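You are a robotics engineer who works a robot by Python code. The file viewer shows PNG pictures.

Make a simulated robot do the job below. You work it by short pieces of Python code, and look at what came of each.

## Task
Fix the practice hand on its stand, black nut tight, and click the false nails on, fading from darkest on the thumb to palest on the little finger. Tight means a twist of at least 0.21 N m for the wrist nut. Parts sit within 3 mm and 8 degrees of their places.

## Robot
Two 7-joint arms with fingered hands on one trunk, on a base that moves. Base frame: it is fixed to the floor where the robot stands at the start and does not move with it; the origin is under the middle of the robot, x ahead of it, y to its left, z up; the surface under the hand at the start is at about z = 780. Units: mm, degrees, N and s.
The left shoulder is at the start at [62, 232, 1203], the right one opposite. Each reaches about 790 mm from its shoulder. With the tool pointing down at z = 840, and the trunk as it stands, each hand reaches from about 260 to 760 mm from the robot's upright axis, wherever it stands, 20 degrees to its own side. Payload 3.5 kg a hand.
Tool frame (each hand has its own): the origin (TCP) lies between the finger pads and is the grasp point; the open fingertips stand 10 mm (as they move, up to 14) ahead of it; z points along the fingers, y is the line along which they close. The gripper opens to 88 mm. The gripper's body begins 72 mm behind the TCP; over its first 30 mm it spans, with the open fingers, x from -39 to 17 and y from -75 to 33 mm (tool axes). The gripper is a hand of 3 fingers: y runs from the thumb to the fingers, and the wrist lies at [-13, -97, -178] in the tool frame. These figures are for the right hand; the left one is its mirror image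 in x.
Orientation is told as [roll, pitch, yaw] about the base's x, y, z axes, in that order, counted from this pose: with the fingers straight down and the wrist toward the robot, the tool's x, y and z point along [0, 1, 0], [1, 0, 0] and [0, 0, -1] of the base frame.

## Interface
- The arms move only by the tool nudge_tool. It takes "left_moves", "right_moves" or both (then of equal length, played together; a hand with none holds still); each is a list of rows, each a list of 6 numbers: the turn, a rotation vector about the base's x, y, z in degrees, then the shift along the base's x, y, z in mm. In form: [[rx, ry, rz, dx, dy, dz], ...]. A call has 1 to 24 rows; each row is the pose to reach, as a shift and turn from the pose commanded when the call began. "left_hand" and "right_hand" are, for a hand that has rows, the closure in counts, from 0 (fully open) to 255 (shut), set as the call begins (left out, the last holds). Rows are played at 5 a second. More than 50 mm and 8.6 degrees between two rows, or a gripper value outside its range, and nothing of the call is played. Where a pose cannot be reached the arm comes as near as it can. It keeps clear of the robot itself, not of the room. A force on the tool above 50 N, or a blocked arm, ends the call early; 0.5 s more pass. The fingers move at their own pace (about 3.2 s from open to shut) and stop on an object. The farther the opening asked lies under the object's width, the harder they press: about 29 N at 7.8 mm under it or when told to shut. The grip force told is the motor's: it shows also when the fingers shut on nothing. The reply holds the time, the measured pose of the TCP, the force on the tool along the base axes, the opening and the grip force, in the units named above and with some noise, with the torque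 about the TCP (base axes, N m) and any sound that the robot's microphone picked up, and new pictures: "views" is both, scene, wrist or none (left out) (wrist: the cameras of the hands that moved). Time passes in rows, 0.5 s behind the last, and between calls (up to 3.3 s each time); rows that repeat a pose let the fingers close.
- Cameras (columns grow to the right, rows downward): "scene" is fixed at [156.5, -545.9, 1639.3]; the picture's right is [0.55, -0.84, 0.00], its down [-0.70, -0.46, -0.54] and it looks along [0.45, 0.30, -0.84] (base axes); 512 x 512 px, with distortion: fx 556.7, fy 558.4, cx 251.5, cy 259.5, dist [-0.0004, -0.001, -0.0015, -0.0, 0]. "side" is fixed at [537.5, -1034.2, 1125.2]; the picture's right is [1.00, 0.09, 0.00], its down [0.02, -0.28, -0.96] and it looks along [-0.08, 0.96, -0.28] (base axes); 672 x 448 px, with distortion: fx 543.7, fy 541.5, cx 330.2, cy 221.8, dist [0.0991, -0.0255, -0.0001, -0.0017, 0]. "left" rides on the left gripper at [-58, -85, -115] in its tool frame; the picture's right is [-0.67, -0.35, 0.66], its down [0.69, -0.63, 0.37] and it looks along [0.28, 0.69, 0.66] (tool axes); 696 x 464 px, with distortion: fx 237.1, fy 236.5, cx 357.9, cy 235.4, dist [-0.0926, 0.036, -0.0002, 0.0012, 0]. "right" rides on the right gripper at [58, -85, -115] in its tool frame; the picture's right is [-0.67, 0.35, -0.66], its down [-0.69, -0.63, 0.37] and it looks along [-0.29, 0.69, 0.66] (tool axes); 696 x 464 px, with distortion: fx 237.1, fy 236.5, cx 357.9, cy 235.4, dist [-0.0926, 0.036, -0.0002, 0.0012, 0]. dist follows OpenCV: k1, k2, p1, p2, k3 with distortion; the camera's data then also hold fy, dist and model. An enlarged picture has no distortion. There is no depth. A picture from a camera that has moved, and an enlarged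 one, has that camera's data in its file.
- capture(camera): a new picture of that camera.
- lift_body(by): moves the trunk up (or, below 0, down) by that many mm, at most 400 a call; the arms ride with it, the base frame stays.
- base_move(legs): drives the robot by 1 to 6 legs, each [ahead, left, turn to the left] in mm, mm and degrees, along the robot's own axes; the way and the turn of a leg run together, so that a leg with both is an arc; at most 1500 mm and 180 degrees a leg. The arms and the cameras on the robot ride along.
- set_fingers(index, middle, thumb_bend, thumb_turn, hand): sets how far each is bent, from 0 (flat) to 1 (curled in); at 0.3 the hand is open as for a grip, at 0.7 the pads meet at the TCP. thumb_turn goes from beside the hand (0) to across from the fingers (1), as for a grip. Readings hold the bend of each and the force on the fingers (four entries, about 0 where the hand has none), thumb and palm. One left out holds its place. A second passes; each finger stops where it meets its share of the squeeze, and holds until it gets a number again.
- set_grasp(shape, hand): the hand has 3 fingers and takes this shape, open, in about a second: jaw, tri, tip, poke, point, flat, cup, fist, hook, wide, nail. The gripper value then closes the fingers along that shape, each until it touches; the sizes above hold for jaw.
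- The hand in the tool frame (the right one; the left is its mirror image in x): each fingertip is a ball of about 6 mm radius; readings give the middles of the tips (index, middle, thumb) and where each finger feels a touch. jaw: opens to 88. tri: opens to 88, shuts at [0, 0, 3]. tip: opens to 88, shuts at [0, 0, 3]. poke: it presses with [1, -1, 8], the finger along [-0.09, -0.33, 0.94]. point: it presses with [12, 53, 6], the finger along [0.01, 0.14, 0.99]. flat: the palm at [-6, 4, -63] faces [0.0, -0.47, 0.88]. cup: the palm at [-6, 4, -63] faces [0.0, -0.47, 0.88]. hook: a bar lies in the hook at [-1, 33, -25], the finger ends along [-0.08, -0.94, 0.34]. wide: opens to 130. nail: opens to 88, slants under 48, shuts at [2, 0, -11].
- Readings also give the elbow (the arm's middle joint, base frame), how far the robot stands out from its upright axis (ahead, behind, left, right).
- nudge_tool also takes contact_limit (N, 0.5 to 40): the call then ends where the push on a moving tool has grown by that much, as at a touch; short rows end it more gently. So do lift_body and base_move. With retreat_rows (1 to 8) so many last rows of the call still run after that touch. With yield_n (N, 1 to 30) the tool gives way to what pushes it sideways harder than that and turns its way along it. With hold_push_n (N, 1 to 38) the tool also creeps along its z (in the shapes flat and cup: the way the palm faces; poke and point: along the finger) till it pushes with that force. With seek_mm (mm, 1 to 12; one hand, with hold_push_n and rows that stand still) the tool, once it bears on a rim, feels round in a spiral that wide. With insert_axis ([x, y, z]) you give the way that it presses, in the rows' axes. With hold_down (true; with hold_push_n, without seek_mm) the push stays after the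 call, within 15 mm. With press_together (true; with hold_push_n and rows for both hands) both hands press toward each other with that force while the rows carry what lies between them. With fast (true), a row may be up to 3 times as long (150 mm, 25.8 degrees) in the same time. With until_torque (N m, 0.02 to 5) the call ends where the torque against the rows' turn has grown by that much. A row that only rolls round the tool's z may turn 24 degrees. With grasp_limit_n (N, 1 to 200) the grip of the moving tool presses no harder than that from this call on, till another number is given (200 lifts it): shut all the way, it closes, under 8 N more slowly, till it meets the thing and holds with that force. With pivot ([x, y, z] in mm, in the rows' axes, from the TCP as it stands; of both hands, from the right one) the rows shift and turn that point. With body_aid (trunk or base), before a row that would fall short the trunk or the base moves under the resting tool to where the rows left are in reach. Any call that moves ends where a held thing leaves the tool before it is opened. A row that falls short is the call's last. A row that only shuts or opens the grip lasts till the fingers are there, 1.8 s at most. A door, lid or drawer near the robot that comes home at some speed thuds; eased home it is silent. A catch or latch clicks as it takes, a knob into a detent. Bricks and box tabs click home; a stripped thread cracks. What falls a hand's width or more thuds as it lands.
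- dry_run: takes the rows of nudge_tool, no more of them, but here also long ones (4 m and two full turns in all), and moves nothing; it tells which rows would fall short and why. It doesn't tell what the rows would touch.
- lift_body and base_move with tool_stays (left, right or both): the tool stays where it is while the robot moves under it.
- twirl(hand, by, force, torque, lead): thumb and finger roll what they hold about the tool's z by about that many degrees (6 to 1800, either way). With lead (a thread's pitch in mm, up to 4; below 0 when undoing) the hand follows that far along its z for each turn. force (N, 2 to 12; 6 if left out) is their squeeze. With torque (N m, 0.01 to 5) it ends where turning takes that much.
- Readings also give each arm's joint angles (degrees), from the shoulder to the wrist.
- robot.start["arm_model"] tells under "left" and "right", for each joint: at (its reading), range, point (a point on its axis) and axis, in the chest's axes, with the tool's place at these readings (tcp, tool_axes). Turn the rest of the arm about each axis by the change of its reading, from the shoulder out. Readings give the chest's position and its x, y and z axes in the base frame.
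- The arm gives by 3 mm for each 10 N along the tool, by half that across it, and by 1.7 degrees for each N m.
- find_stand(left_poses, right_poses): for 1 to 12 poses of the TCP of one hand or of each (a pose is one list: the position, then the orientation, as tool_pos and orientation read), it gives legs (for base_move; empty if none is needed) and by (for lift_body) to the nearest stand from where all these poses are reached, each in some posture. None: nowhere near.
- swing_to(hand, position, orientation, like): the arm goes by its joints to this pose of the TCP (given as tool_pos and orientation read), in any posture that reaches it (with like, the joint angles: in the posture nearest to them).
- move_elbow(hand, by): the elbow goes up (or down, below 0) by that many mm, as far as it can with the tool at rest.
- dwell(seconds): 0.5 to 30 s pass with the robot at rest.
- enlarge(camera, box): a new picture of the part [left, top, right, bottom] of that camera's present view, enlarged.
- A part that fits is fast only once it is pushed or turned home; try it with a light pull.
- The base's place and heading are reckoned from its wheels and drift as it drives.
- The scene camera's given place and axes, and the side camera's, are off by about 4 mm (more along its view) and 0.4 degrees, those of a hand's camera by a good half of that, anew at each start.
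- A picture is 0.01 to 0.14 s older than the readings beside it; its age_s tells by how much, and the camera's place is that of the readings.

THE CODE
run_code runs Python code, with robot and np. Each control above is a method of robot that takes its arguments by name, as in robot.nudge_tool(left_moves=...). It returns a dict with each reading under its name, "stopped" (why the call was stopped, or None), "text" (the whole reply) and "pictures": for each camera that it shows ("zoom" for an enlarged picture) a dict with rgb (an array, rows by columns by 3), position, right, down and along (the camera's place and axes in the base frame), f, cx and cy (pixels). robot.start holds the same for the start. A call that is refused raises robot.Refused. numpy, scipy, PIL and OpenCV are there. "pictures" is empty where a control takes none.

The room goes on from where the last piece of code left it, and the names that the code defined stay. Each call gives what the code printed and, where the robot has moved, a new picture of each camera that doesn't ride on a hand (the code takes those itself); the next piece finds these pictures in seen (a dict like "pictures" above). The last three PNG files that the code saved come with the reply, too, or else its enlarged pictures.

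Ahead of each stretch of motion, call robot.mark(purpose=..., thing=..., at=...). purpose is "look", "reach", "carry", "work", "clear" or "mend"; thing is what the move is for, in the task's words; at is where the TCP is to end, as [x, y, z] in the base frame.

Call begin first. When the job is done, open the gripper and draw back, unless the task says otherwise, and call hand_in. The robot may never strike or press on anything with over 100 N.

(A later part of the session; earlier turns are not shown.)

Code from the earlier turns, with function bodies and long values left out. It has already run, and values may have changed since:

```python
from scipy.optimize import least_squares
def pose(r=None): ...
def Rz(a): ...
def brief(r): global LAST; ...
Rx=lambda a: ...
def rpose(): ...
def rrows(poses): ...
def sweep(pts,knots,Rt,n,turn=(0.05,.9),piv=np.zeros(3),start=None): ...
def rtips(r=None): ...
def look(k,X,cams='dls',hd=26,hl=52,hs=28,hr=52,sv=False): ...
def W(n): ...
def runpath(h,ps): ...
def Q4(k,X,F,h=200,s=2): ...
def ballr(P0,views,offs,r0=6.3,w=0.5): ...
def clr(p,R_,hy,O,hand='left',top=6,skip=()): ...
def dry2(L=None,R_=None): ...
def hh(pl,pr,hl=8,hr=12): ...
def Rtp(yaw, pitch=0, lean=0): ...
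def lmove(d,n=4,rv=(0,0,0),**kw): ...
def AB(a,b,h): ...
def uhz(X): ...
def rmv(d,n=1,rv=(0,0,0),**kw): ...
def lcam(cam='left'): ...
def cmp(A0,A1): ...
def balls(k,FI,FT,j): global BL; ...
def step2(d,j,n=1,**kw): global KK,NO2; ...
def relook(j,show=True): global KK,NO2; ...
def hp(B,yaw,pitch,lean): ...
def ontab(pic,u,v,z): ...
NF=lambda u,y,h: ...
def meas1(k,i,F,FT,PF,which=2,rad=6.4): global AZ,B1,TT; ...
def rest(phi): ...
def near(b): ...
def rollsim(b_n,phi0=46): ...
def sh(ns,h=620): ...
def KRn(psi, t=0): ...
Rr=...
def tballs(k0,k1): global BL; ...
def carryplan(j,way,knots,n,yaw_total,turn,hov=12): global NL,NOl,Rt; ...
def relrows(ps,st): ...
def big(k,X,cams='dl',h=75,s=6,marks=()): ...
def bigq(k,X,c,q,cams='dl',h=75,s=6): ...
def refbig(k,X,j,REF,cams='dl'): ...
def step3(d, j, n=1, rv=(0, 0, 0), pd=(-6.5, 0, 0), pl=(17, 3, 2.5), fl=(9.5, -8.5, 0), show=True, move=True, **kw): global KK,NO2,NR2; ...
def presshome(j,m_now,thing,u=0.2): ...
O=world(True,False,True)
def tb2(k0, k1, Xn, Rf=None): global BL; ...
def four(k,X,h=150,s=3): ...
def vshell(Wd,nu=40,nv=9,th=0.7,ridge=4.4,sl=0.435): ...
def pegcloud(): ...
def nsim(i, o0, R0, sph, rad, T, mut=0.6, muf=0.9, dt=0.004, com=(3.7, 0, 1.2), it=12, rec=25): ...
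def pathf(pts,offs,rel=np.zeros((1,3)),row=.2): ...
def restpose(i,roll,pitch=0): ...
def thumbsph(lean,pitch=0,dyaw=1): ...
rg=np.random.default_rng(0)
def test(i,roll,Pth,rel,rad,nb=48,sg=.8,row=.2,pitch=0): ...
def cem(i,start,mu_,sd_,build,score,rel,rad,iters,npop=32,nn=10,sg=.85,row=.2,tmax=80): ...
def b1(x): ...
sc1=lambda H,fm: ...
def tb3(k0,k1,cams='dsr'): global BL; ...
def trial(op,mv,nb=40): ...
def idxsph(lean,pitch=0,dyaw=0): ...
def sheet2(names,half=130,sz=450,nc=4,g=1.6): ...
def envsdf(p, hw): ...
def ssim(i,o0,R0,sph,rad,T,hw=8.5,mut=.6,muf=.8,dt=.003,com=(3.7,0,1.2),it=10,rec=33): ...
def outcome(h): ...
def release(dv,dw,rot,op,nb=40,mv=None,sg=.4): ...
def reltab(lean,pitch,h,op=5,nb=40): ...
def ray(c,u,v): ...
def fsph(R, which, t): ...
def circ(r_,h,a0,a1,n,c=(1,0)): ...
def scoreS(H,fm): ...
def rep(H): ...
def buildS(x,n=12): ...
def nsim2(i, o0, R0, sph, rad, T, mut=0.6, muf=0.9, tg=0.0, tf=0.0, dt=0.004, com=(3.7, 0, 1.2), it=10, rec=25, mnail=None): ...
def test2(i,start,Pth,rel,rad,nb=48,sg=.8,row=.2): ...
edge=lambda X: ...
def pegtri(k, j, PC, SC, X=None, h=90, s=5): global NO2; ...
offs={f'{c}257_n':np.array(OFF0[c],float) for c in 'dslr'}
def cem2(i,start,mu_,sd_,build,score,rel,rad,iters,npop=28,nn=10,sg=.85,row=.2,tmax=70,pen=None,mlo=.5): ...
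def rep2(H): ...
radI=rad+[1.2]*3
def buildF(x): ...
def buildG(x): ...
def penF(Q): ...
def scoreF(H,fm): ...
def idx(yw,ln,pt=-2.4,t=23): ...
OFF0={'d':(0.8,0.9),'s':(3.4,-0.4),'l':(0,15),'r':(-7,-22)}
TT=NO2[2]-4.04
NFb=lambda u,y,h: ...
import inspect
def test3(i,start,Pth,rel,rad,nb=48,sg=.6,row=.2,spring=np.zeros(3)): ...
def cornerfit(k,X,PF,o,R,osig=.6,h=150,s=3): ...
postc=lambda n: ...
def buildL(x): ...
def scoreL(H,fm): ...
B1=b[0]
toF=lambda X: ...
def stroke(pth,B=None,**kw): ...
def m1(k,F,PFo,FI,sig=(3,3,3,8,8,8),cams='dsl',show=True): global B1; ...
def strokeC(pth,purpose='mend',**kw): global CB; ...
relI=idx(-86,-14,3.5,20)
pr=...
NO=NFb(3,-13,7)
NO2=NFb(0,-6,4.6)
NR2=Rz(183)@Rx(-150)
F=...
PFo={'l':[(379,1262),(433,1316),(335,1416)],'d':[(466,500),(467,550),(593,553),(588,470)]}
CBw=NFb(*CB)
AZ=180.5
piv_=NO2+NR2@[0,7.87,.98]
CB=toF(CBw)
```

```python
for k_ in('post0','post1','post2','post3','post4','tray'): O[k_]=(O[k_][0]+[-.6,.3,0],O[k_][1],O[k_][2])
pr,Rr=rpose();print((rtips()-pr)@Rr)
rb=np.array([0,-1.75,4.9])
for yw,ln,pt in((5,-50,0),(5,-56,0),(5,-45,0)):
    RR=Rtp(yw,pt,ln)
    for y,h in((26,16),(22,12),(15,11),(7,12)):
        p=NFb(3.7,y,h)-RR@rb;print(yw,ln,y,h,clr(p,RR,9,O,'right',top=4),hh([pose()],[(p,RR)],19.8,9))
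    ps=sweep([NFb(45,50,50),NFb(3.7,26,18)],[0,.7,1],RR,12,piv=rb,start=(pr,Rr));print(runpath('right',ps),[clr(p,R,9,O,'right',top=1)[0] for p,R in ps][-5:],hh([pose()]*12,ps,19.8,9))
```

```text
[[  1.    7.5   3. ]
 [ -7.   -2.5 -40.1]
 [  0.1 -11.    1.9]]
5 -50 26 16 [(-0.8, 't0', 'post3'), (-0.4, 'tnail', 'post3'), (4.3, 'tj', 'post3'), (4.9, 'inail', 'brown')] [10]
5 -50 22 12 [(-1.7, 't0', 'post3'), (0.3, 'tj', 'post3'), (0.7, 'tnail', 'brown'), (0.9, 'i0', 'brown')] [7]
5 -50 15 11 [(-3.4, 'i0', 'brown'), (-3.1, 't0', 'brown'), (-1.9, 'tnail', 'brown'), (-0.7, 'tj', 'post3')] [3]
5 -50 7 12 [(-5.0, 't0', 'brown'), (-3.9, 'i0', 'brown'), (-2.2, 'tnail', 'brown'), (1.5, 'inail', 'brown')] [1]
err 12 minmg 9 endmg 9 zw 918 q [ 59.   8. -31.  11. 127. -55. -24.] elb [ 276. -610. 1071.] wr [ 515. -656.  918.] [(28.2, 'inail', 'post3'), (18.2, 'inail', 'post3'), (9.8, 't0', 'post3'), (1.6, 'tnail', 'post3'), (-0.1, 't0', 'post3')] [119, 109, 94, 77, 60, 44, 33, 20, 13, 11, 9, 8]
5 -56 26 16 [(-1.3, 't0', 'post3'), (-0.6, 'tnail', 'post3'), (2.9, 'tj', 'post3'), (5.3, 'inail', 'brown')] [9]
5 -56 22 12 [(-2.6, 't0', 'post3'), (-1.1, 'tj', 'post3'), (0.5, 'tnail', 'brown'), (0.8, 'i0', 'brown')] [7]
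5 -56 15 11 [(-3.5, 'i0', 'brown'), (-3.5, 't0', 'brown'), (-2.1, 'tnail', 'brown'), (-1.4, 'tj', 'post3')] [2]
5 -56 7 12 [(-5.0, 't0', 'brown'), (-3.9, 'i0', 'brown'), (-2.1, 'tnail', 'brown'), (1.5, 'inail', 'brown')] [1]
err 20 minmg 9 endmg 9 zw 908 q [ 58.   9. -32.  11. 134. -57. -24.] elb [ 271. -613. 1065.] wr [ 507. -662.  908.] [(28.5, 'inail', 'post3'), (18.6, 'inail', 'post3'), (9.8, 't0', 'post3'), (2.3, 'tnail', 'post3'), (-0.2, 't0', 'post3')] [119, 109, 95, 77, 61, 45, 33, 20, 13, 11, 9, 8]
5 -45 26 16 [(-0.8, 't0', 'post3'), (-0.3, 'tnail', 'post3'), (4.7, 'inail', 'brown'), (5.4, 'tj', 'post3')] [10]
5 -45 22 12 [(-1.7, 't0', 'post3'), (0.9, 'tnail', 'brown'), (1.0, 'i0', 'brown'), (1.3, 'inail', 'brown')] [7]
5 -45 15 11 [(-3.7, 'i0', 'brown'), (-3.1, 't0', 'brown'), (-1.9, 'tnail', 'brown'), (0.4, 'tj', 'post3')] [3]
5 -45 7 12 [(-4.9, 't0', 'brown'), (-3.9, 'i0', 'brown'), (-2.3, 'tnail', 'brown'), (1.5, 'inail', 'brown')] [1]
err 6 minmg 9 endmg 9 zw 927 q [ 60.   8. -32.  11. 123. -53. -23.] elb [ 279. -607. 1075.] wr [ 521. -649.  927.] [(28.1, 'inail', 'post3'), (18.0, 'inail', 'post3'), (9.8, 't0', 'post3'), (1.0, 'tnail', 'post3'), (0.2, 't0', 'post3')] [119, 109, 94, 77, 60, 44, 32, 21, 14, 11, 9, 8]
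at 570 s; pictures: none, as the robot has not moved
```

```python
tb=np.array([0.1,-10.3,4.5])
for yw,ln,pt in((-25,-38,0),(-15,-40,0),(-25,-45,0),(-18,-40,-8)):
    RR=Rtp(yw,pt,ln);print('nail pts',(np.array([[3.5,-4.3,7.8],[-3.5,-4.3,7.8]])@RR.T@Rz(AZ)).round(1))
    for y,h in((24,17),(17,14.5),(9,14.5)):
        p=NFb(3,y,h)-RR@tb;print(yw,ln,y,h,clr(p,RR,9.3,O,'right',top=3,skip=('brown',)),hh([(pose()[0]+[0,6.5,0],pose()[1])],[(p,RR)],19.8,9))
    ps=sweep([NFb(45,50,52),NFb(3,24,18)],[0,.7,1],RR,12,piv=tb,start=(pr,Rr));print(runpath('right',ps),[clr(p,R,9,O,'right',top=1)[0] for p,R in ps][-5:],hh([pose()]*12,ps,19.8,9))
```

```text
nail pts [[ 0.6 -8.7 -4. ]
 [ 3.  -3.7 -8.3]]
-25 -38 24 17 [(1.7, 'i0', 'post4'), (4.1, 't0', 'post3'), (5.9, 'ij', 'post4')] [11]
-25 -38 17 14.5 [(5.8, 'ij', 'post4'), (5.8, 'i0', 'post4'), (6.1, 'tnail', 'tray')] [5]
-25 -38 9 14.5 [(6.1, 'tnail', 'tray'), (7.0, 'inail', 'tray'), (8.0, 't0', 'tray')] [0]
err 0 minmg 33 endmg 36 zw 939 q [ 42.  13. -34.  57.  39. -36.  65.] elb [ 207. -640. 1003.] wr [ 481. -578.  939.] [(30.3, 'inail', 'post3'), (18.9, 'tnail', 'post3'), (8.3, 'tnail', 'post3'), (3.3, 'i0', 'post4'), (2.1, 'i0', 'post4')] [119, 109, 93, 77, 62, 47, 35, 26, 15, 10, 6, 4]
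nail pts [[ 2.1 -8.6 -3.7]
 [ 3.5 -3.4 -8.2]]
-15 -40 24 17 [(3.9, 't0', 'post3'), (4.7, 'i0', 'post4'), (6.3, 'tnail', 'post3')] [12]
-15 -40 17 14.5 [(5.3, 'tj', 'post3'), (6.1, 't0', 'post3'), (6.2, 'tnail', 'tray')] [6]
-15 -40 9 14.5 [(6.2, 'tnail', 'tray'), (7.1, 'inail', 'tray'), (8.0, 't0', 'tray')] [1]
err 0 minmg 33 endmg 39 zw 935 q [ 47.  16. -41.  49.  70. -30.  36.] elb [ 225. -652. 1024.] wr [ 494. -604.  935.] [(29.5, 'inail', 'post3'), (19.0, 'tnail', 'post3'), (8.4, 'tnail', 'post3'), (4.2, 't0', 'post3'), (3.5, 'tnail', 'brown')] [119, 108, 93, 76, 60, 45, 33, 23, 16, 10, 6, 6]
nail pts [[ 0.4 -9.1 -3. ]
 [ 2.6 -4.6 -8. ]]
-25 -45 24 17 [(1.5, 'i0', 'post4'), (3.6, 't0', 'post3'), (5.0, 'ij', 'post4')] [12]
-25 -45 17 14.5 [(4.9, 'ij', 'post4'), (5.0, 'tj', 'post3'), (5.0, 'i0', 'post4')] [6]
-25 -45 9 14.5 [(4.9, 'mj', 'post4'), (6.4, 'tnail', 'tray'), (7.1, 'm2', 'post4')] [1]
err 0 minmg 33 endmg 36 zw 923 q [ 40.  13. -33.  55.  48. -29.  54.] elb [ 201. -641.  998.] wr [ 474. -593.  923.] [(30.4, 'inail', 'post3'), (19.1, 'tnail', 'post3'), (8.6, 'tnail', 'post3'), (3.2, 'i0', 'post4'), (2.3, 'i0', 'post4')] [119, 109, 93, 77, 62, 47, 35, 26, 15, 10, 6, 6]
nail pts [[ 1.1 -8.5 -4.3]
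 [ 2.2 -3.2 -8.7]]
-18 -40 24 17 [(3.4, 't0', 'post3'), (5.1, 'i0', 'post4'), (6.0, 'tj', 'post3')] [12]
-18 -40 17 14.5 [(4.4, 'tj', 'post3'), (5.7, 't0', 'post3'), (5.7, 'tnail', 'tray')] [6]
-18 -40 9 14.5 [(5.7, 'tnail', 'tray'), (8.1, 't0', 'tray'), (10.3, 'tj', 'post3')] [1]
err 0 minmg 33 endmg 36 zw 921 q [ 40.  13. -32.  55.  51. -25.  39.] elb [ 199. -641.  997.] wr [ 473. -593.  921.] [(31.3, 'tnail', 'post2'), (18.3, 'tnail', 'post3'), (7.9, 'tnail', 'post3'), (4.4, 't0', 'post3'), (3.2, 'tnail', 'brown')] [119, 109, 93, 76, 61, 46, 33, 24, 16, 10, 6, 6]
at 570 s; pictures: none, as the robot has not moved
```

```python
RR=Rtp(-18,0,-46)
for y,h in((29,20),(24,16),(17,13.5),(9,13.5)):
    p=NFb(2.5,y,h)-RR@tb;print(y,h,clr(p,RR,9.3,O,'right',top=4,skip=('brown',)),hh([pose(),(pose()[0]+[0,6.5,0],pose()[1]),(pose()[0]+[0,15,3],pose()[1])],[(p,RR)]*3,19.8,9))
psr=sweep([NFb(45,52,54),NFb(2.5,29,20.5)],[0,.7,1],RR,12,piv=tb,start=(pr,Rr));print(runpath('right',psr),[clr(p,R,9,O,'right',top=1)[0] for p,R in psr][-5:],hh([pose()]*12,psr,19.8,9));print(dry2(None,psr))
```

```text
29 20 [(2.0, 'i0', 'post4'), (4.2, 'tnail', 'post3'), (5.1, 't0', 'post3'), (5.3, 'inail', 'post4')] [10, 16, 24]
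24 16 [(3.0, 't0', 'post3'), (3.1, 'i0', 'post4'), (4.2, 'ij', 'post4'), (4.8, 'tj', 'post3')] [6, 12, 21]
17 13.5 [(3.6, 'tj', 'post3'), (4.5, 't0', 'post3'), (5.4, 't1', 'post3'), (5.5, 'tnail', 'tray')] [1, 7, 16]
9 13.5 [(4.4, 'mj', 'post4'), (5.5, 'tnail', 'tray'), (6.4, 'inail', 'tray'), (6.6, 'm2', 'post4')] [0, 1, 8]
err 0 minmg 33 endmg 39 zw 923 q [ 45.  16. -38.  49.  76. -27.  30.] elb [ 216. -654. 1016.] wr [ 486. -616.  923.] [(32.4, 'inail', 'post3'), (21.2, 'tnail', 'post3'), (11.1, 'tnail', 'post3'), (4.9, 'tnail', 'post3'), (2.4, 'i0', 'post4')] [119, 108, 93, 77, 61, 46, 34, 26, 18, 13, 10, 10]
every row is in reach
at 570 s; pictures: scene, side
```

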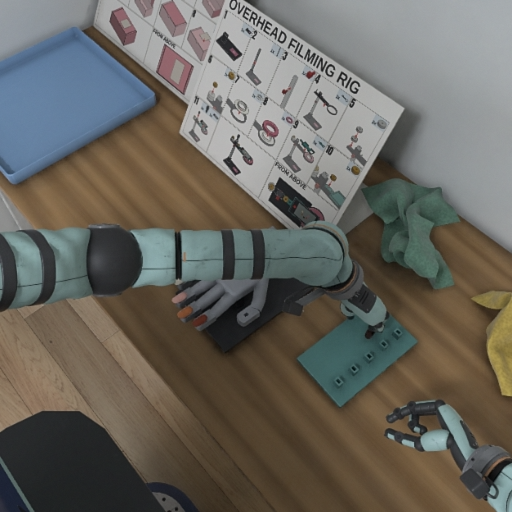

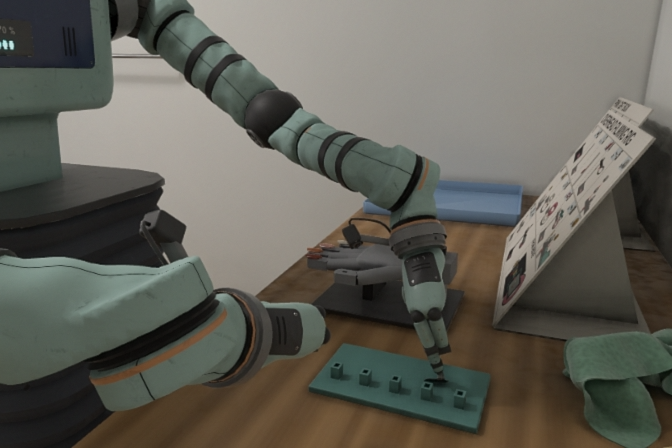

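```python
tb=np.array([0.1,-8.2,4.6])
psr=sweep([NFb(45,52,55),NFb(2.5,28,22)],[0,.7,1],RR,12,piv=tb,start=(pr,Rr))
robot.mark(purpose='mend',thing='brown false nail',at=psr[-1][0].round().tolist())
r=robot.nudge_tool(right_moves=rrows(psr),right_hand=245);brief(r)
print([l for l in r['text'].split('\n') if l.startswith(('right','chest pos'))])
NO=NFb(3,8,10)
look(271,NO,'dlsr',hd=34);four(271,NO)
```

```text
t: 573.7 | tool_pos: [608.1, -466.9, 809.8] | orientation: [13.9, 3.5, -85.8] | wrist_force: [-0.6, -0.6, 0.0] | ft_torque: [-0.03, 0.0, -0.01] | finger_gap: 25.4 | gripper_force: 0.0 | finger forces: [0.1, 0.0, 0.0, 0.1, 0.0, 0.0] | fingertips: [[0.2, 20.2, 4.4], [7.2, -2.9, -40.7], [0.1, -19.0, 1.5]] | joint angles: [54.4, 9.6, -40.4, 48.5, 67.5, -57.7, -30.0] | right joints allow a turn about the tool's z of: [0.0, 0.0]
['right_tool_pos: [616.3, -513.6, 808.3]', 'right_orientation: [46.1, 0.1, -18.0]', 'right_wrist_force: [0.7, -0.5, -0.1]', 'right_ft_torque: [-0.02, 0.01, 0.0]', 'right_finger_gap: 3.1', 'right_gripper_force: 0.0', 'right_shape: tip', 'right_bend: [0.67, 0.93, 0.68, 1.0]', 'right_finger forces: [0.0, 0.0, 0.0, 0.0, 0.1, 0.0]', 'right_fingertips: [[0.7, 8.0, 5.0], [-6.1, -3.2, -38.9], [0.3, -7.8, 2.7]]', 'right_joint angles: [46.2, 19.8, -47.0, 51.6, 75.7, -22.7, 37.7]', 'right_elbow: [216.9, -669.6, 1024.0]', "right joints allow a turn about the tool's z of: [0.0, 0.0]", 'chest position: [31.5, -319.6, 1223.4]']
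at 574 s; pictures: scene, side, v474.png
```

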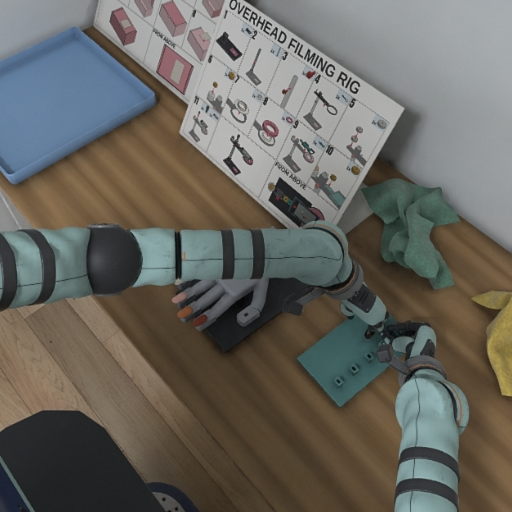

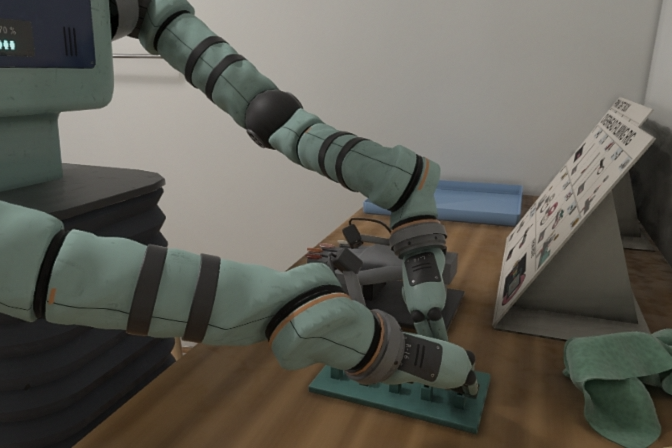

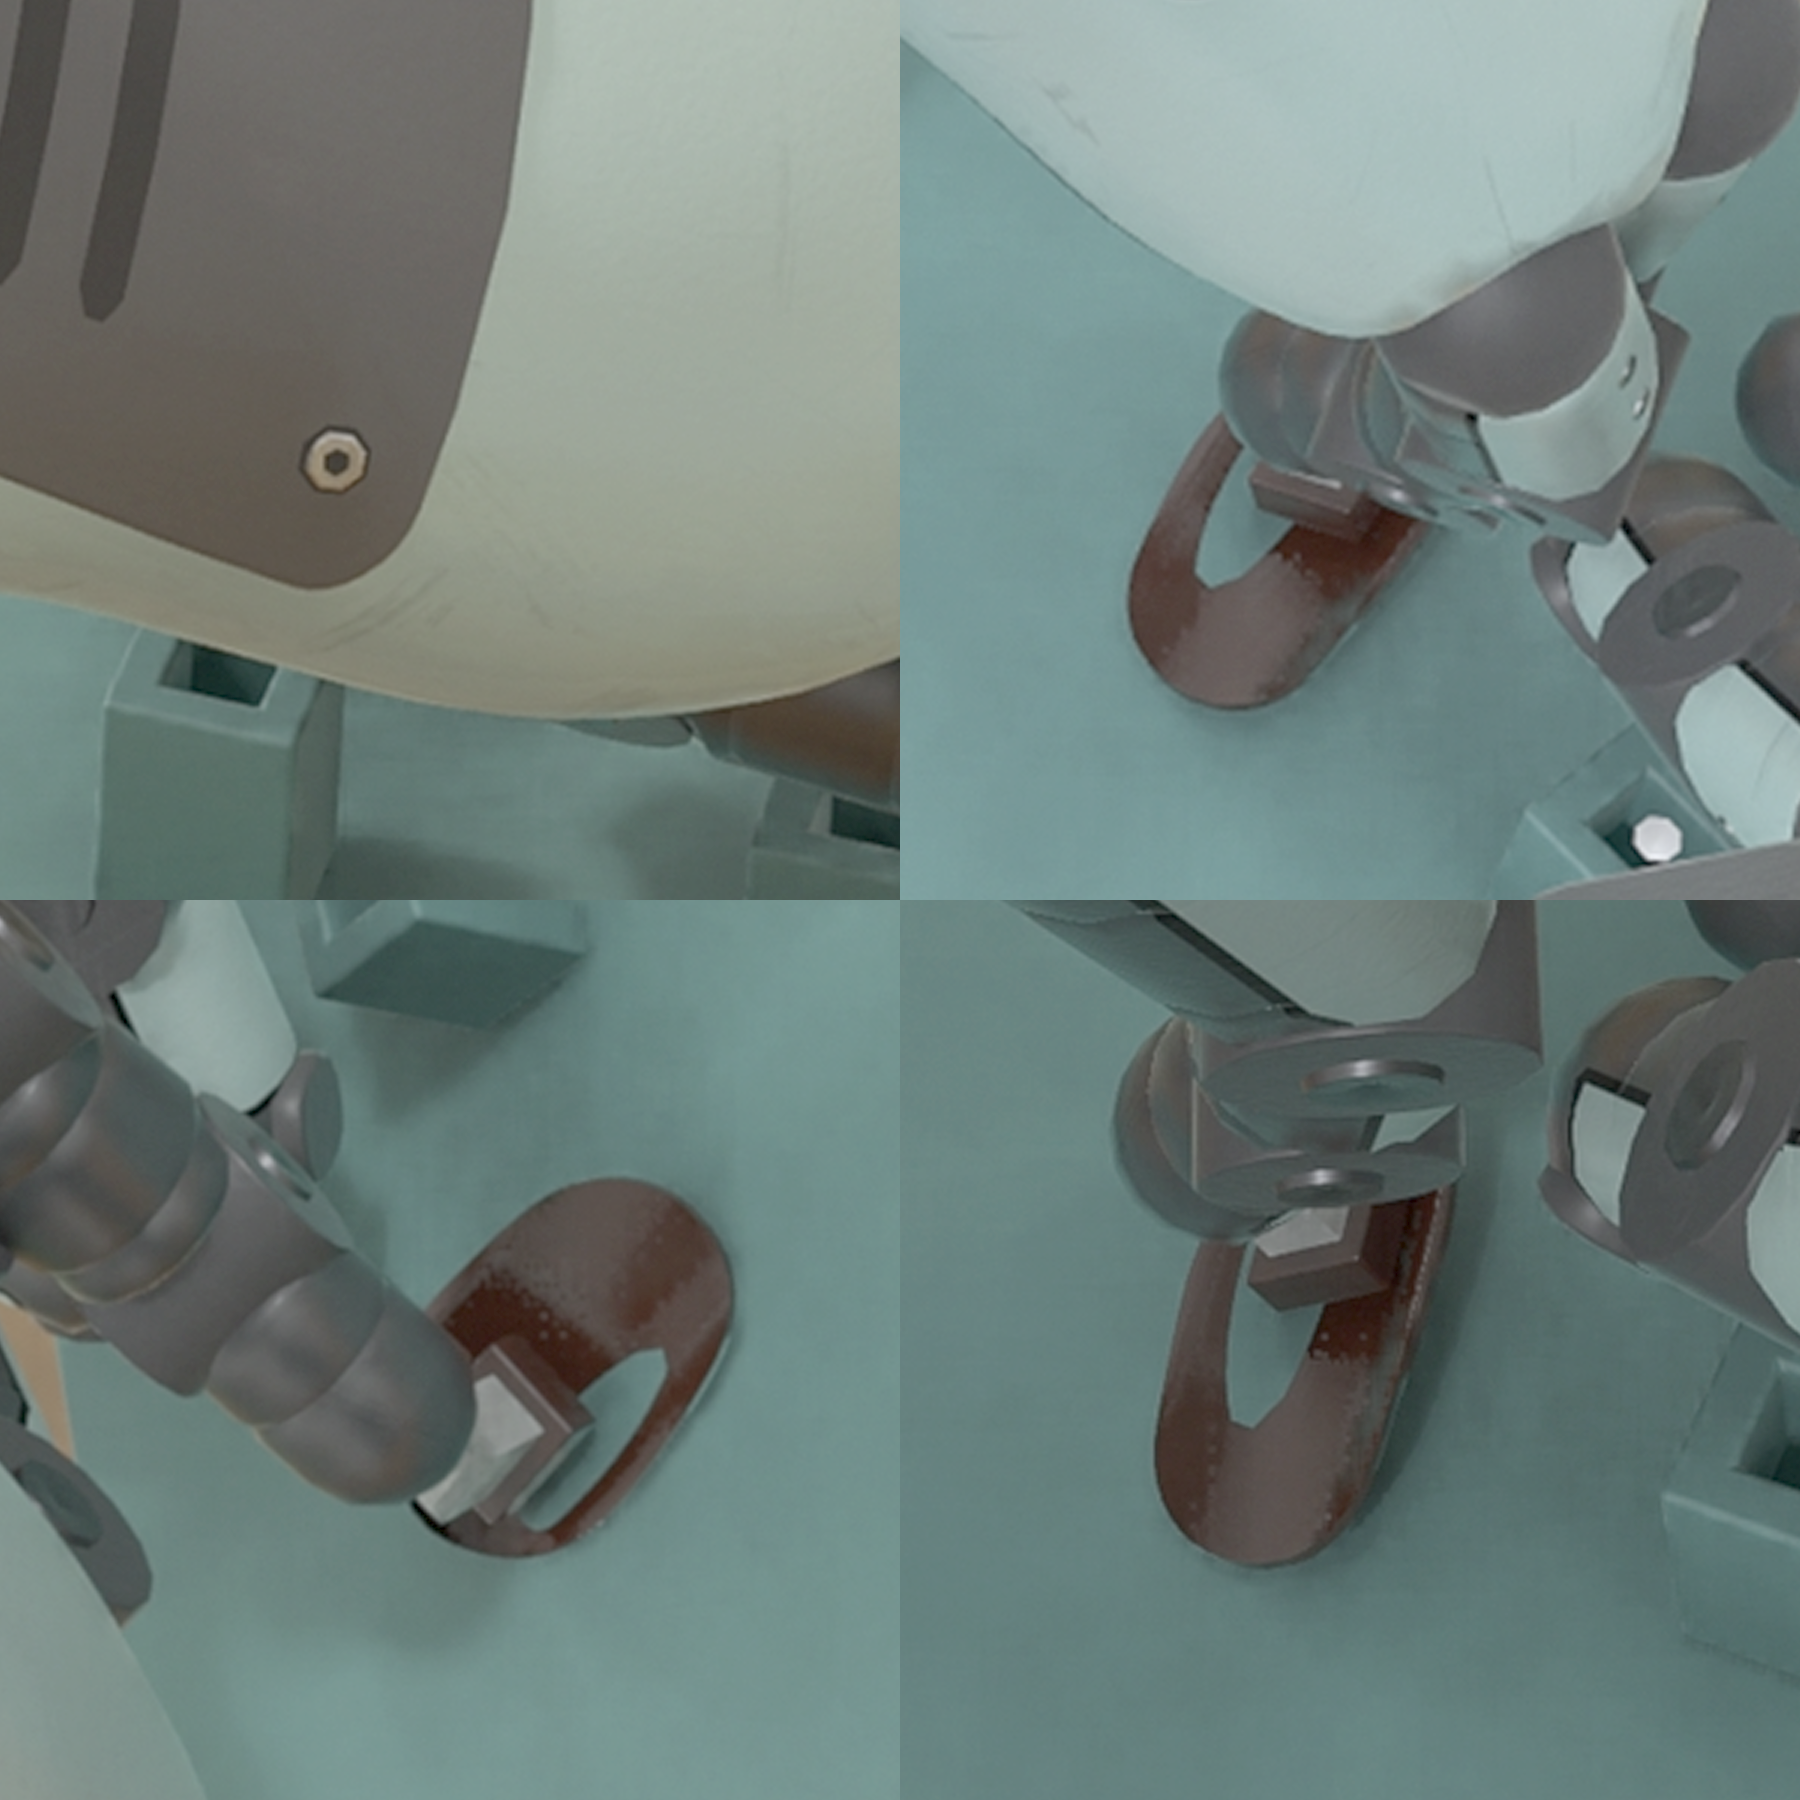

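```python
NO2=NFb(0,6.8,4.05);NR2=Rz(181)@Rx(-156)
F={'s':[(1210,425),(1170,490),(1133,570),(1130,625),(1165,685),(1230,709),(1285,695),(1335,645),(1395,570)],
'l':[(610,1178),(680,1203),(727,1270),(730,1330),(695,1410),(612,1520),(515,1557),(450,1543),(450,1285),(500,1230),(555,1191)],
'r':[(1190,1270),(1163,1370),(1154,1455),(1175,1525),(1250,1566),(1320,1545),(1365,1475),(1405,1370),(1440,1270)]}
PFo={'l':[(492,1374),(545,1431),(443,1525)],'r':[(1276,1258),(1340,1240)]}
m1(271,F,PFo,{'s':[(1218,370),(1228,335),(1250,310),(1225,412),(1258,455)],'l':[(463,1355),(476,1405),(440,1480),(385,1504),(330,1494)],'r':[(1113,1125),(1123,1075),(1160,1028),(1130,1190),(1180,1230),(1225,1241)]},sig=(3,3,3,8,8,8),cams='slr')
bR=ballr(NFb(2.5,28,22),Q4(271,NO,{'s':[(1660,457),(1700,458),(1740,477),(1765,510)],'r':[(1690,977),(1630,997),(1580,1045),(1555,1100),(1547,1150)]},150,3),offs,6.4,1.5);print(toF(bR[0]),bR[1:])
def tri(k,F):
    q=Q4(k,NO,{c:[v] for c,v in F.items()},150,3);rays=[ray(W(n),*(np.array(v[0])-offs[n])) for n,v in q.items()]
    s_=least_squares(lambda X:np.concatenate([np.cross(X-o,d/np.linalg.norm(d)) for o,d in rays]),NO);return s_.x,np.abs(s_.fun).max()
x_,e_=tri(271,{'s':(1540,540),'l':(318,1180),'r':(1540,1175)});print(toF(x_),e_)
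pr,Rr=rpose();print(toF(pr+Rr@tb),offs)
```

```text
nail [ 1.23  0.07 -1.61 -0.31  3.28  1.18] peg tip [ 0.89  0.03 -7.6 ] cost 20.7 {'s271_n': [3.0, 1.1], 'l271_n': [-3.8, 12.4], 'r271_n': [-5.0, -57.9]}
nail in left tool [-1.3  22.03 17.28] [-150.61    2.22  -23.5 ]
nail in right tool [  4.61 -12.16  30.06] [-70.39  56.38  56.12]
ball [ 4.65  4.28 18.14] (np.float64(5.62), np.float64(0.25)) nail [1.24 6.09 5.5 ] [-156.29   -2.52   -1.92] in tool [-1.43 19.22  4.37] ball in nail [  4.02  -3.46 -12.1 ]
[ 5.53 27.46 20.67] (np.float64(6.63), np.float64(0.52))
[ 6.35 19.96 16.3 ] 0.575501873532005
[ 4.28 27.72 19.9 ] {'s271_n': array([3.01, 1.14]), 'l271_n': array([-3.83, 12.42]), 'r271_n': array([ -5.01, -57.89])}
at 574 s; pictures: v475.png
```

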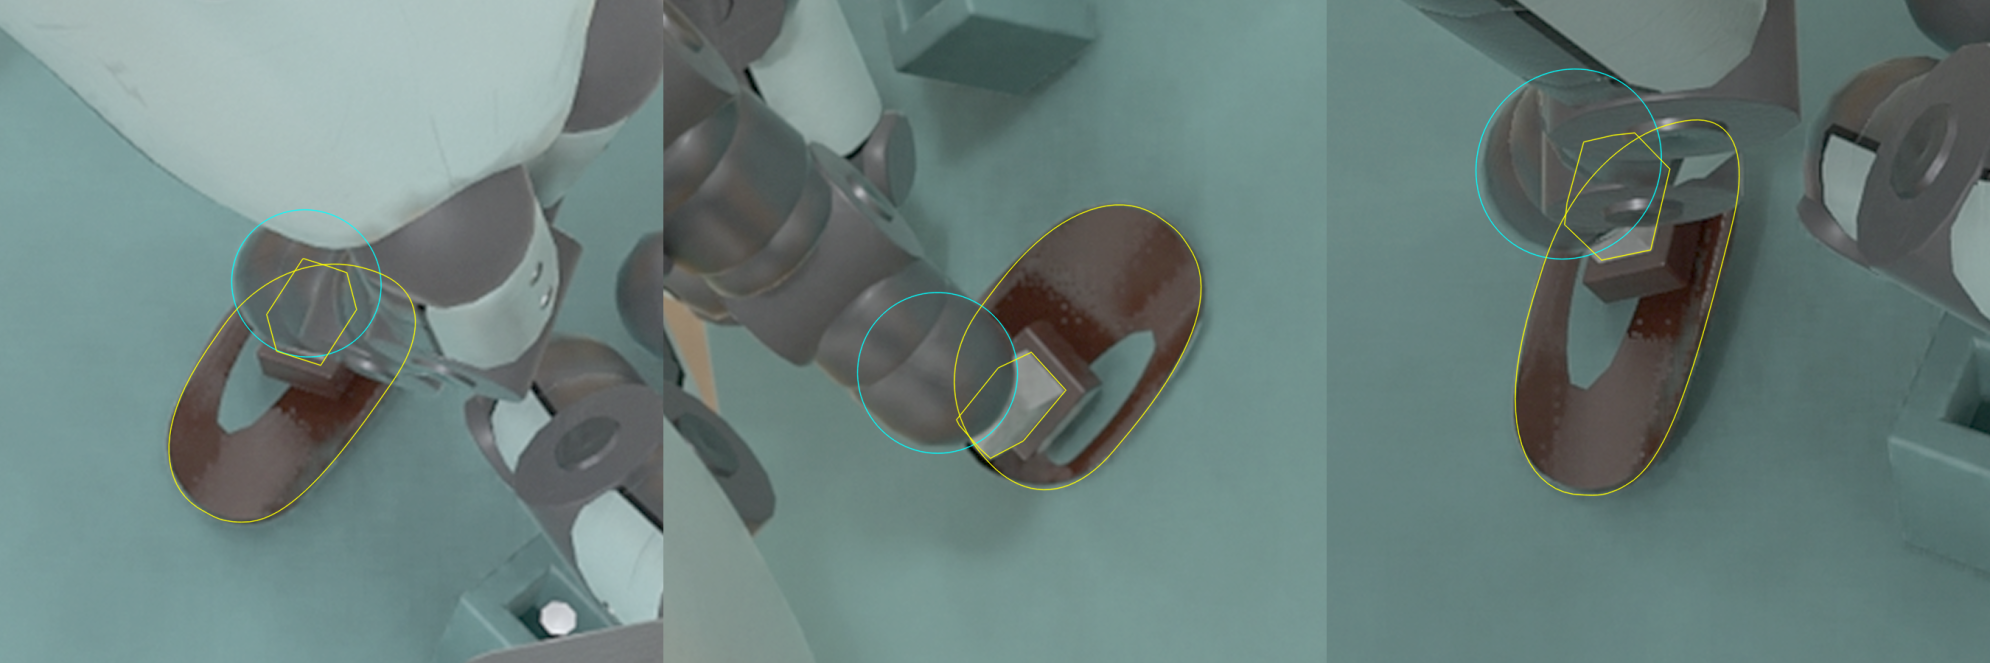

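```python
stD=(np.array([0,6.83,4.04]),Rx(-156.5));OFF0['r']=(-5,-55);OFF0['s']=(2.5,1.3);OFF0['d']=(2.4,.4);OFF0['l']=(-6,8)
def test4(i,start,Pth,rel,rad,nb=48,sg=.6,row=.2,mt=(.5,.9),mf=(.7,1.3),extra=.3):
    Pth=np.array([list(q) for q in Pth],float);L=np.r_[0,np.cumsum(np.linalg.norm(np.diff(Pth,axis=0),axis=1))];w=np.minimum(1,L/4)
    of=rg.normal(0,sg,(nb,3));Pb=Pth[:,None]+w[:,None,None]*of
    o_,R_=start;pr=np.c_[rg.uniform(*mt,nb),rg.uniform(*mf,nb),rg.uniform(.4,1.1,nb),rg.uniform(0,7,nb),rg.uniform(0,4,nb)]
    H,fm=nsim2(i,np.tile(o_,(nb,1)),np.tile(R_,(nb,1,1)),pathf(Pb,0,rel,row),rad,row*len(Pth)+extra,mut=pr[:,0],muf=pr[:,1],mnail=pr[:,2],tg=pr[:,3],tf=pr[:,4])
    return H,fm,of,pr
s1=(3.4,5,16.7)
for h1,h2,h3 in((14.2,15.6,16),(14.8,16,16.4),(13.8,15.2,15.7),(14.6,15.4,15.6),(13.4,15.5,16.3)):
    H,fm,of,pr=test4(2,stD,[s1,(1.8,8,16),(1.2,8.3,h1),(1.2,4.2,h2),(1.2,-1.2,h3)],relI,radI,nb=64)
    ro=H[-1,:,3];ok=(ro>-135)&(ro<0);print(h1,h2,h3,'ok',ok.mean(),np.percentile(ro[ok],[10,50,90]).round(),np.percentile(H[-1,ok,5],[10,50,90]).round(),np.percentile(fm,[50,90]),np.c_[of,pr][~ok].mean(0).round(2))
```

```text
14.2 15.6 16 ok 0.859375 [-121. -113. -109.] [-1. -0.  3.] [0.32 0.48] [0.04 0.14 0.04 0.58 1.17 0.82 3.84 1.53]
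14.8 16 16.4 ok 0.53125 [-118. -113. -110.] [-1. -1.  4.] [0.2  0.37] [0.2  0.38 0.38 0.69 1.02 0.75 3.8  2.  ]
13.8 15.2 15.7 ok 0.78125 [-122. -115. -112.] [-1.  1.  4.] [0.3  0.51] [-0.16  0.68 -0.06  0.55  1.01  0.67  3.95  2.07]
14.6 15.4 15.6 ok 0.765625 [-120. -114. -109.] [-1. -0.  3.] [0.34 0.5 ] [-0.1   0.32  0.65  0.65  1.04  0.62  3.33  2.16]
13.4 15.5 16.3 ok 0.765625 [-121. -117. -112.] [-1. -0.  3.] [0.35 0.47] [ 0.15  0.12 -0.18  0.56  1.03  0.73  3.62  1.96]
at 574 s; pictures: none, as the robot has not moved
```

```python
CB=np.array([3.4,5.2,16.5])
strokeC([(2,8.2,16.2),(1.2,9.0,14.4),(1.2,8.0,14.1),(1.2,4.4,15.4),(1.2,-.8,15.9)])
look(272,NO,'dlsr',hd=34);four(272,NO)
```

```text
t: 575.1 | tool_pos: [609.5, -462.5, 810.8] | orientation: [14.1, 3.4, -85.9] | wrist_force: [0.3, -0.8, 1.4] | ft_torque: [-0.04, -0.01, -0.01] | finger_gap: 27.1 | gripper_force: 0.1 | finger forces: [1.5, 0.1, 0.0, 0.1, 0.1, 0.1] | fingertips: [[-0.3, 18.0, 4.0], [7.2, -2.9, -40.7], [0.1, -19.0, 1.5]] | touch: [[-2.2, 20.2, 9.2], -, -] | joint angles: [54.2, 10.1, -40.1, 48.7, 67.9, -57.8, -30.5]
by readings [ 1.58  0.13 16.84]
at 575 s; pictures: scene, side, v476.png
```

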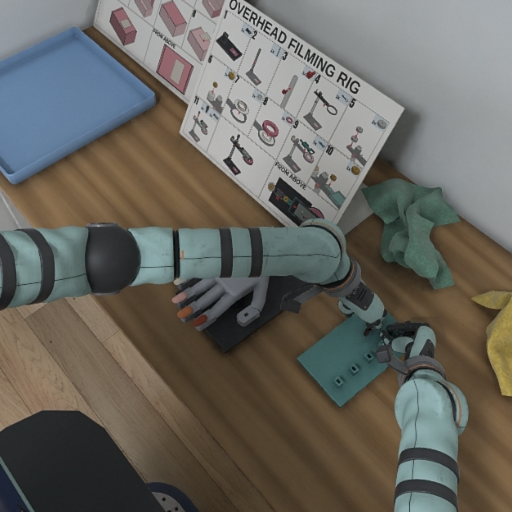

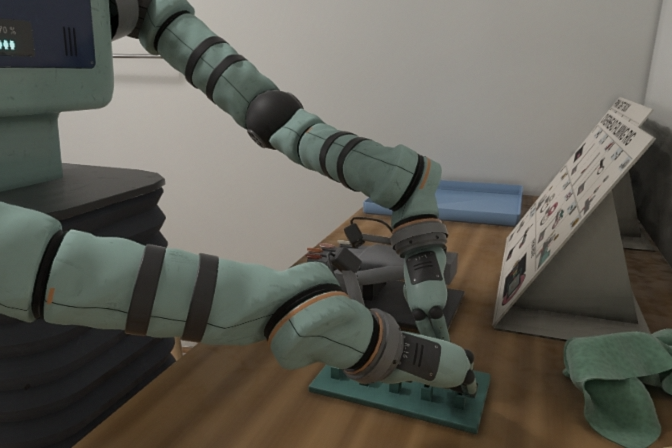

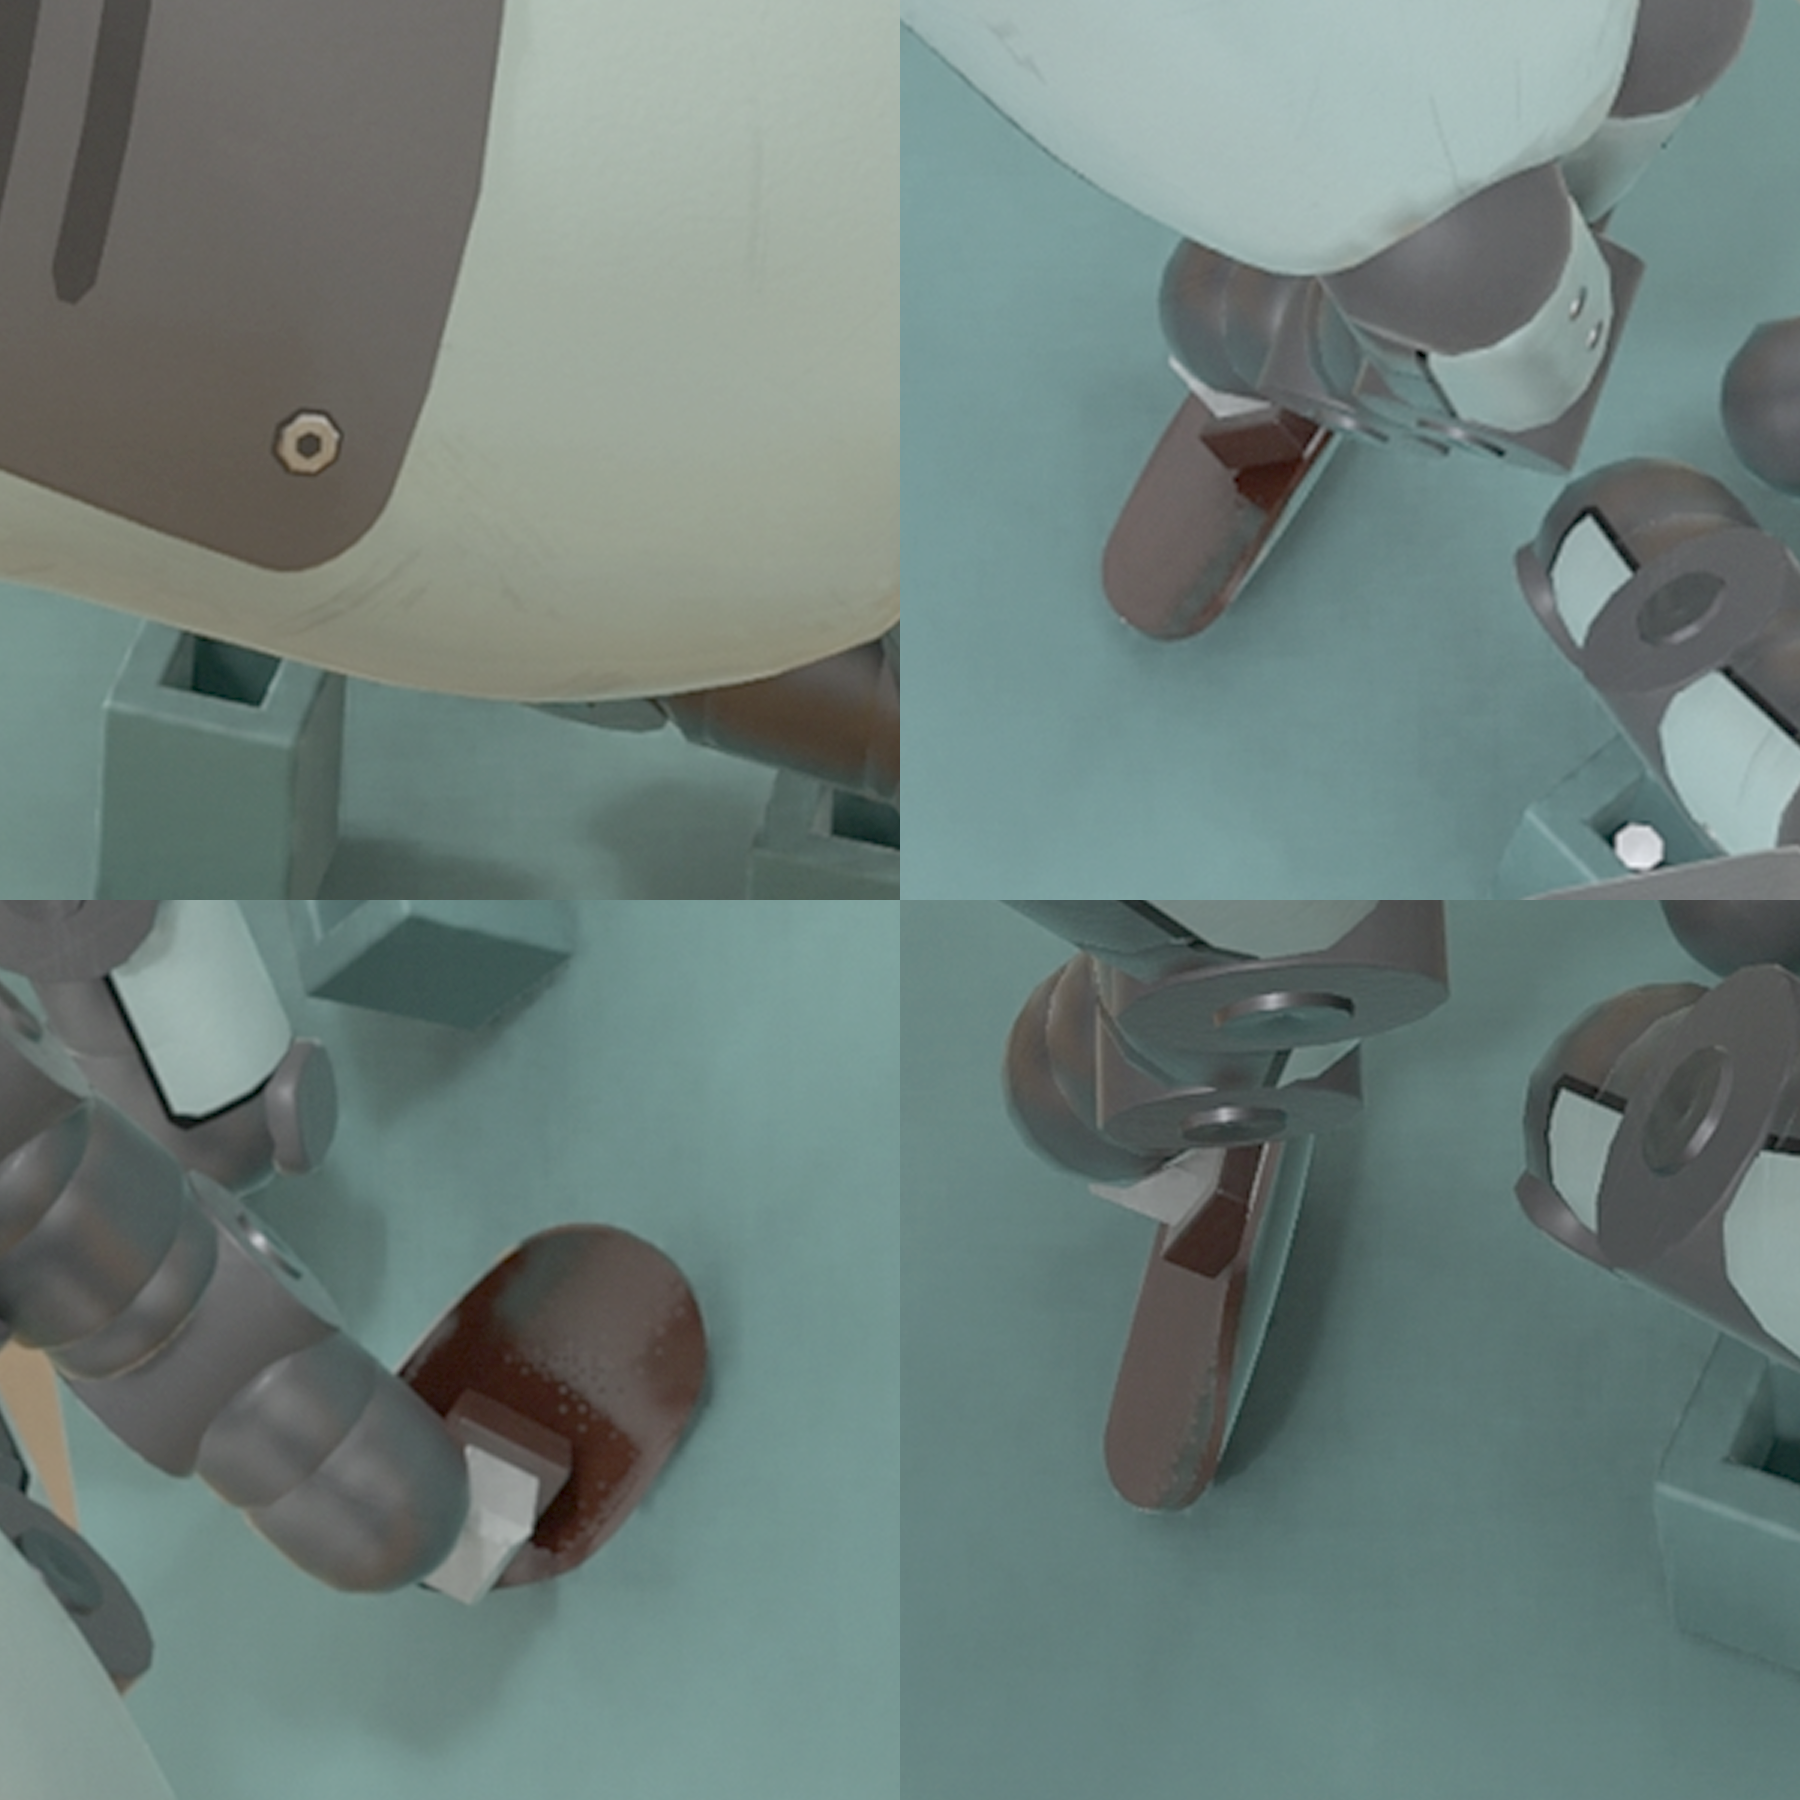

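```python
NO2=NFb(0,1.5,7.4);NR2=Rz(178)@Rx(-117)
F={'s':[(1180,410),(1140,480),(1107,545),(1103,590),(1128,625),(1170,640),(1205,628),(1232,598)],
'l':[(580,1223),(650,1245),(697,1305),(706,1370),(675,1445),(600,1545),(530,1585),(420,1340),(480,1277),(535,1233)],
'r':[(1145,1280),(1120,1370),(1104,1440),(1115,1487),(1160,1511),(1195,1503)]}
PFo={'l':[(466,1444),(538,1475),(532,1533),(470,1604),(428,1582)],'r':[(1089,1188),(1178,1226)],'s':[(1168,360),(1218,417)]}
m1(272,F,PFo,{'s':[(1157,298),(1166,262),(1186,238),(1165,340),(1200,378)],'l':[(456,1450),(470,1500),(436,1568),(380,1593),(325,1584)],'r':[(1003,1070),(1013,1020),(1050,973),(1020,1133),(1070,1174)]},sig=(3,3,1,8,8,8),cams='slr')
bR=ballr(NFb(4.5,28,20),Q4(272,NO,{'s':[(1640,457),(1690,465),(1725,485),(1590,473),(1550,510)],'r':[(1665,983),(1605,1003),(1555,1050),(1530,1100),(1523,1150)]},150,3),offs,6.4,1.5);print(toF(bR[0]),bR[1:])
x_,e_=tri(272,{'s':(1522,549),'l':(300,1173),'r':(1517,1182)});print(toF(x_),e_)
print('pivot',toF(NO2+NR2@[2,7.87,.98]),'ridge',toF(NO2+NR2@[2,0,4.4]),'rim',toF(NO2+NR2@[2,-7.87,.98]))
```

```text
nail [ 0.33  0.29 -0.56 -7.24 -0.01 -7.51] peg tip [ 0.23 -0.46 -6.51] cost 17.0 {'s272_n': [2.6, 1.6], 'l272_n': [-9.1, 7.5], 'r272_n': [-8.7, -57.7]}
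nail in left tool [-2.04 20.02 15.39] [-119.22   -9.26  -23.46]
nail in right tool [  8.97 -12.71  34.01] [-46.12  64.11  32.32]
ball [ 1.87 -1.2  18.39] (np.float64(5.64), np.float64(0.21)) nail [0.3  0.86 7.4 ] [-124.44   -6.69    0.93] in tool [-0.79 17.21  4.52] ball in nail [ 2.8  -7.68 -7.79]
[ 6.09 26.65 20.91] (np.float64(6.5), np.float64(0.27))
[ 6.84 19.38 16.55] 0.189037476977866
pivot [ 3.17 -2.74  0.64] ridge [2.52 4.52 5.16] rim [ 1.51  6.14 13.53]
at 575 s; pictures: v477.png
```

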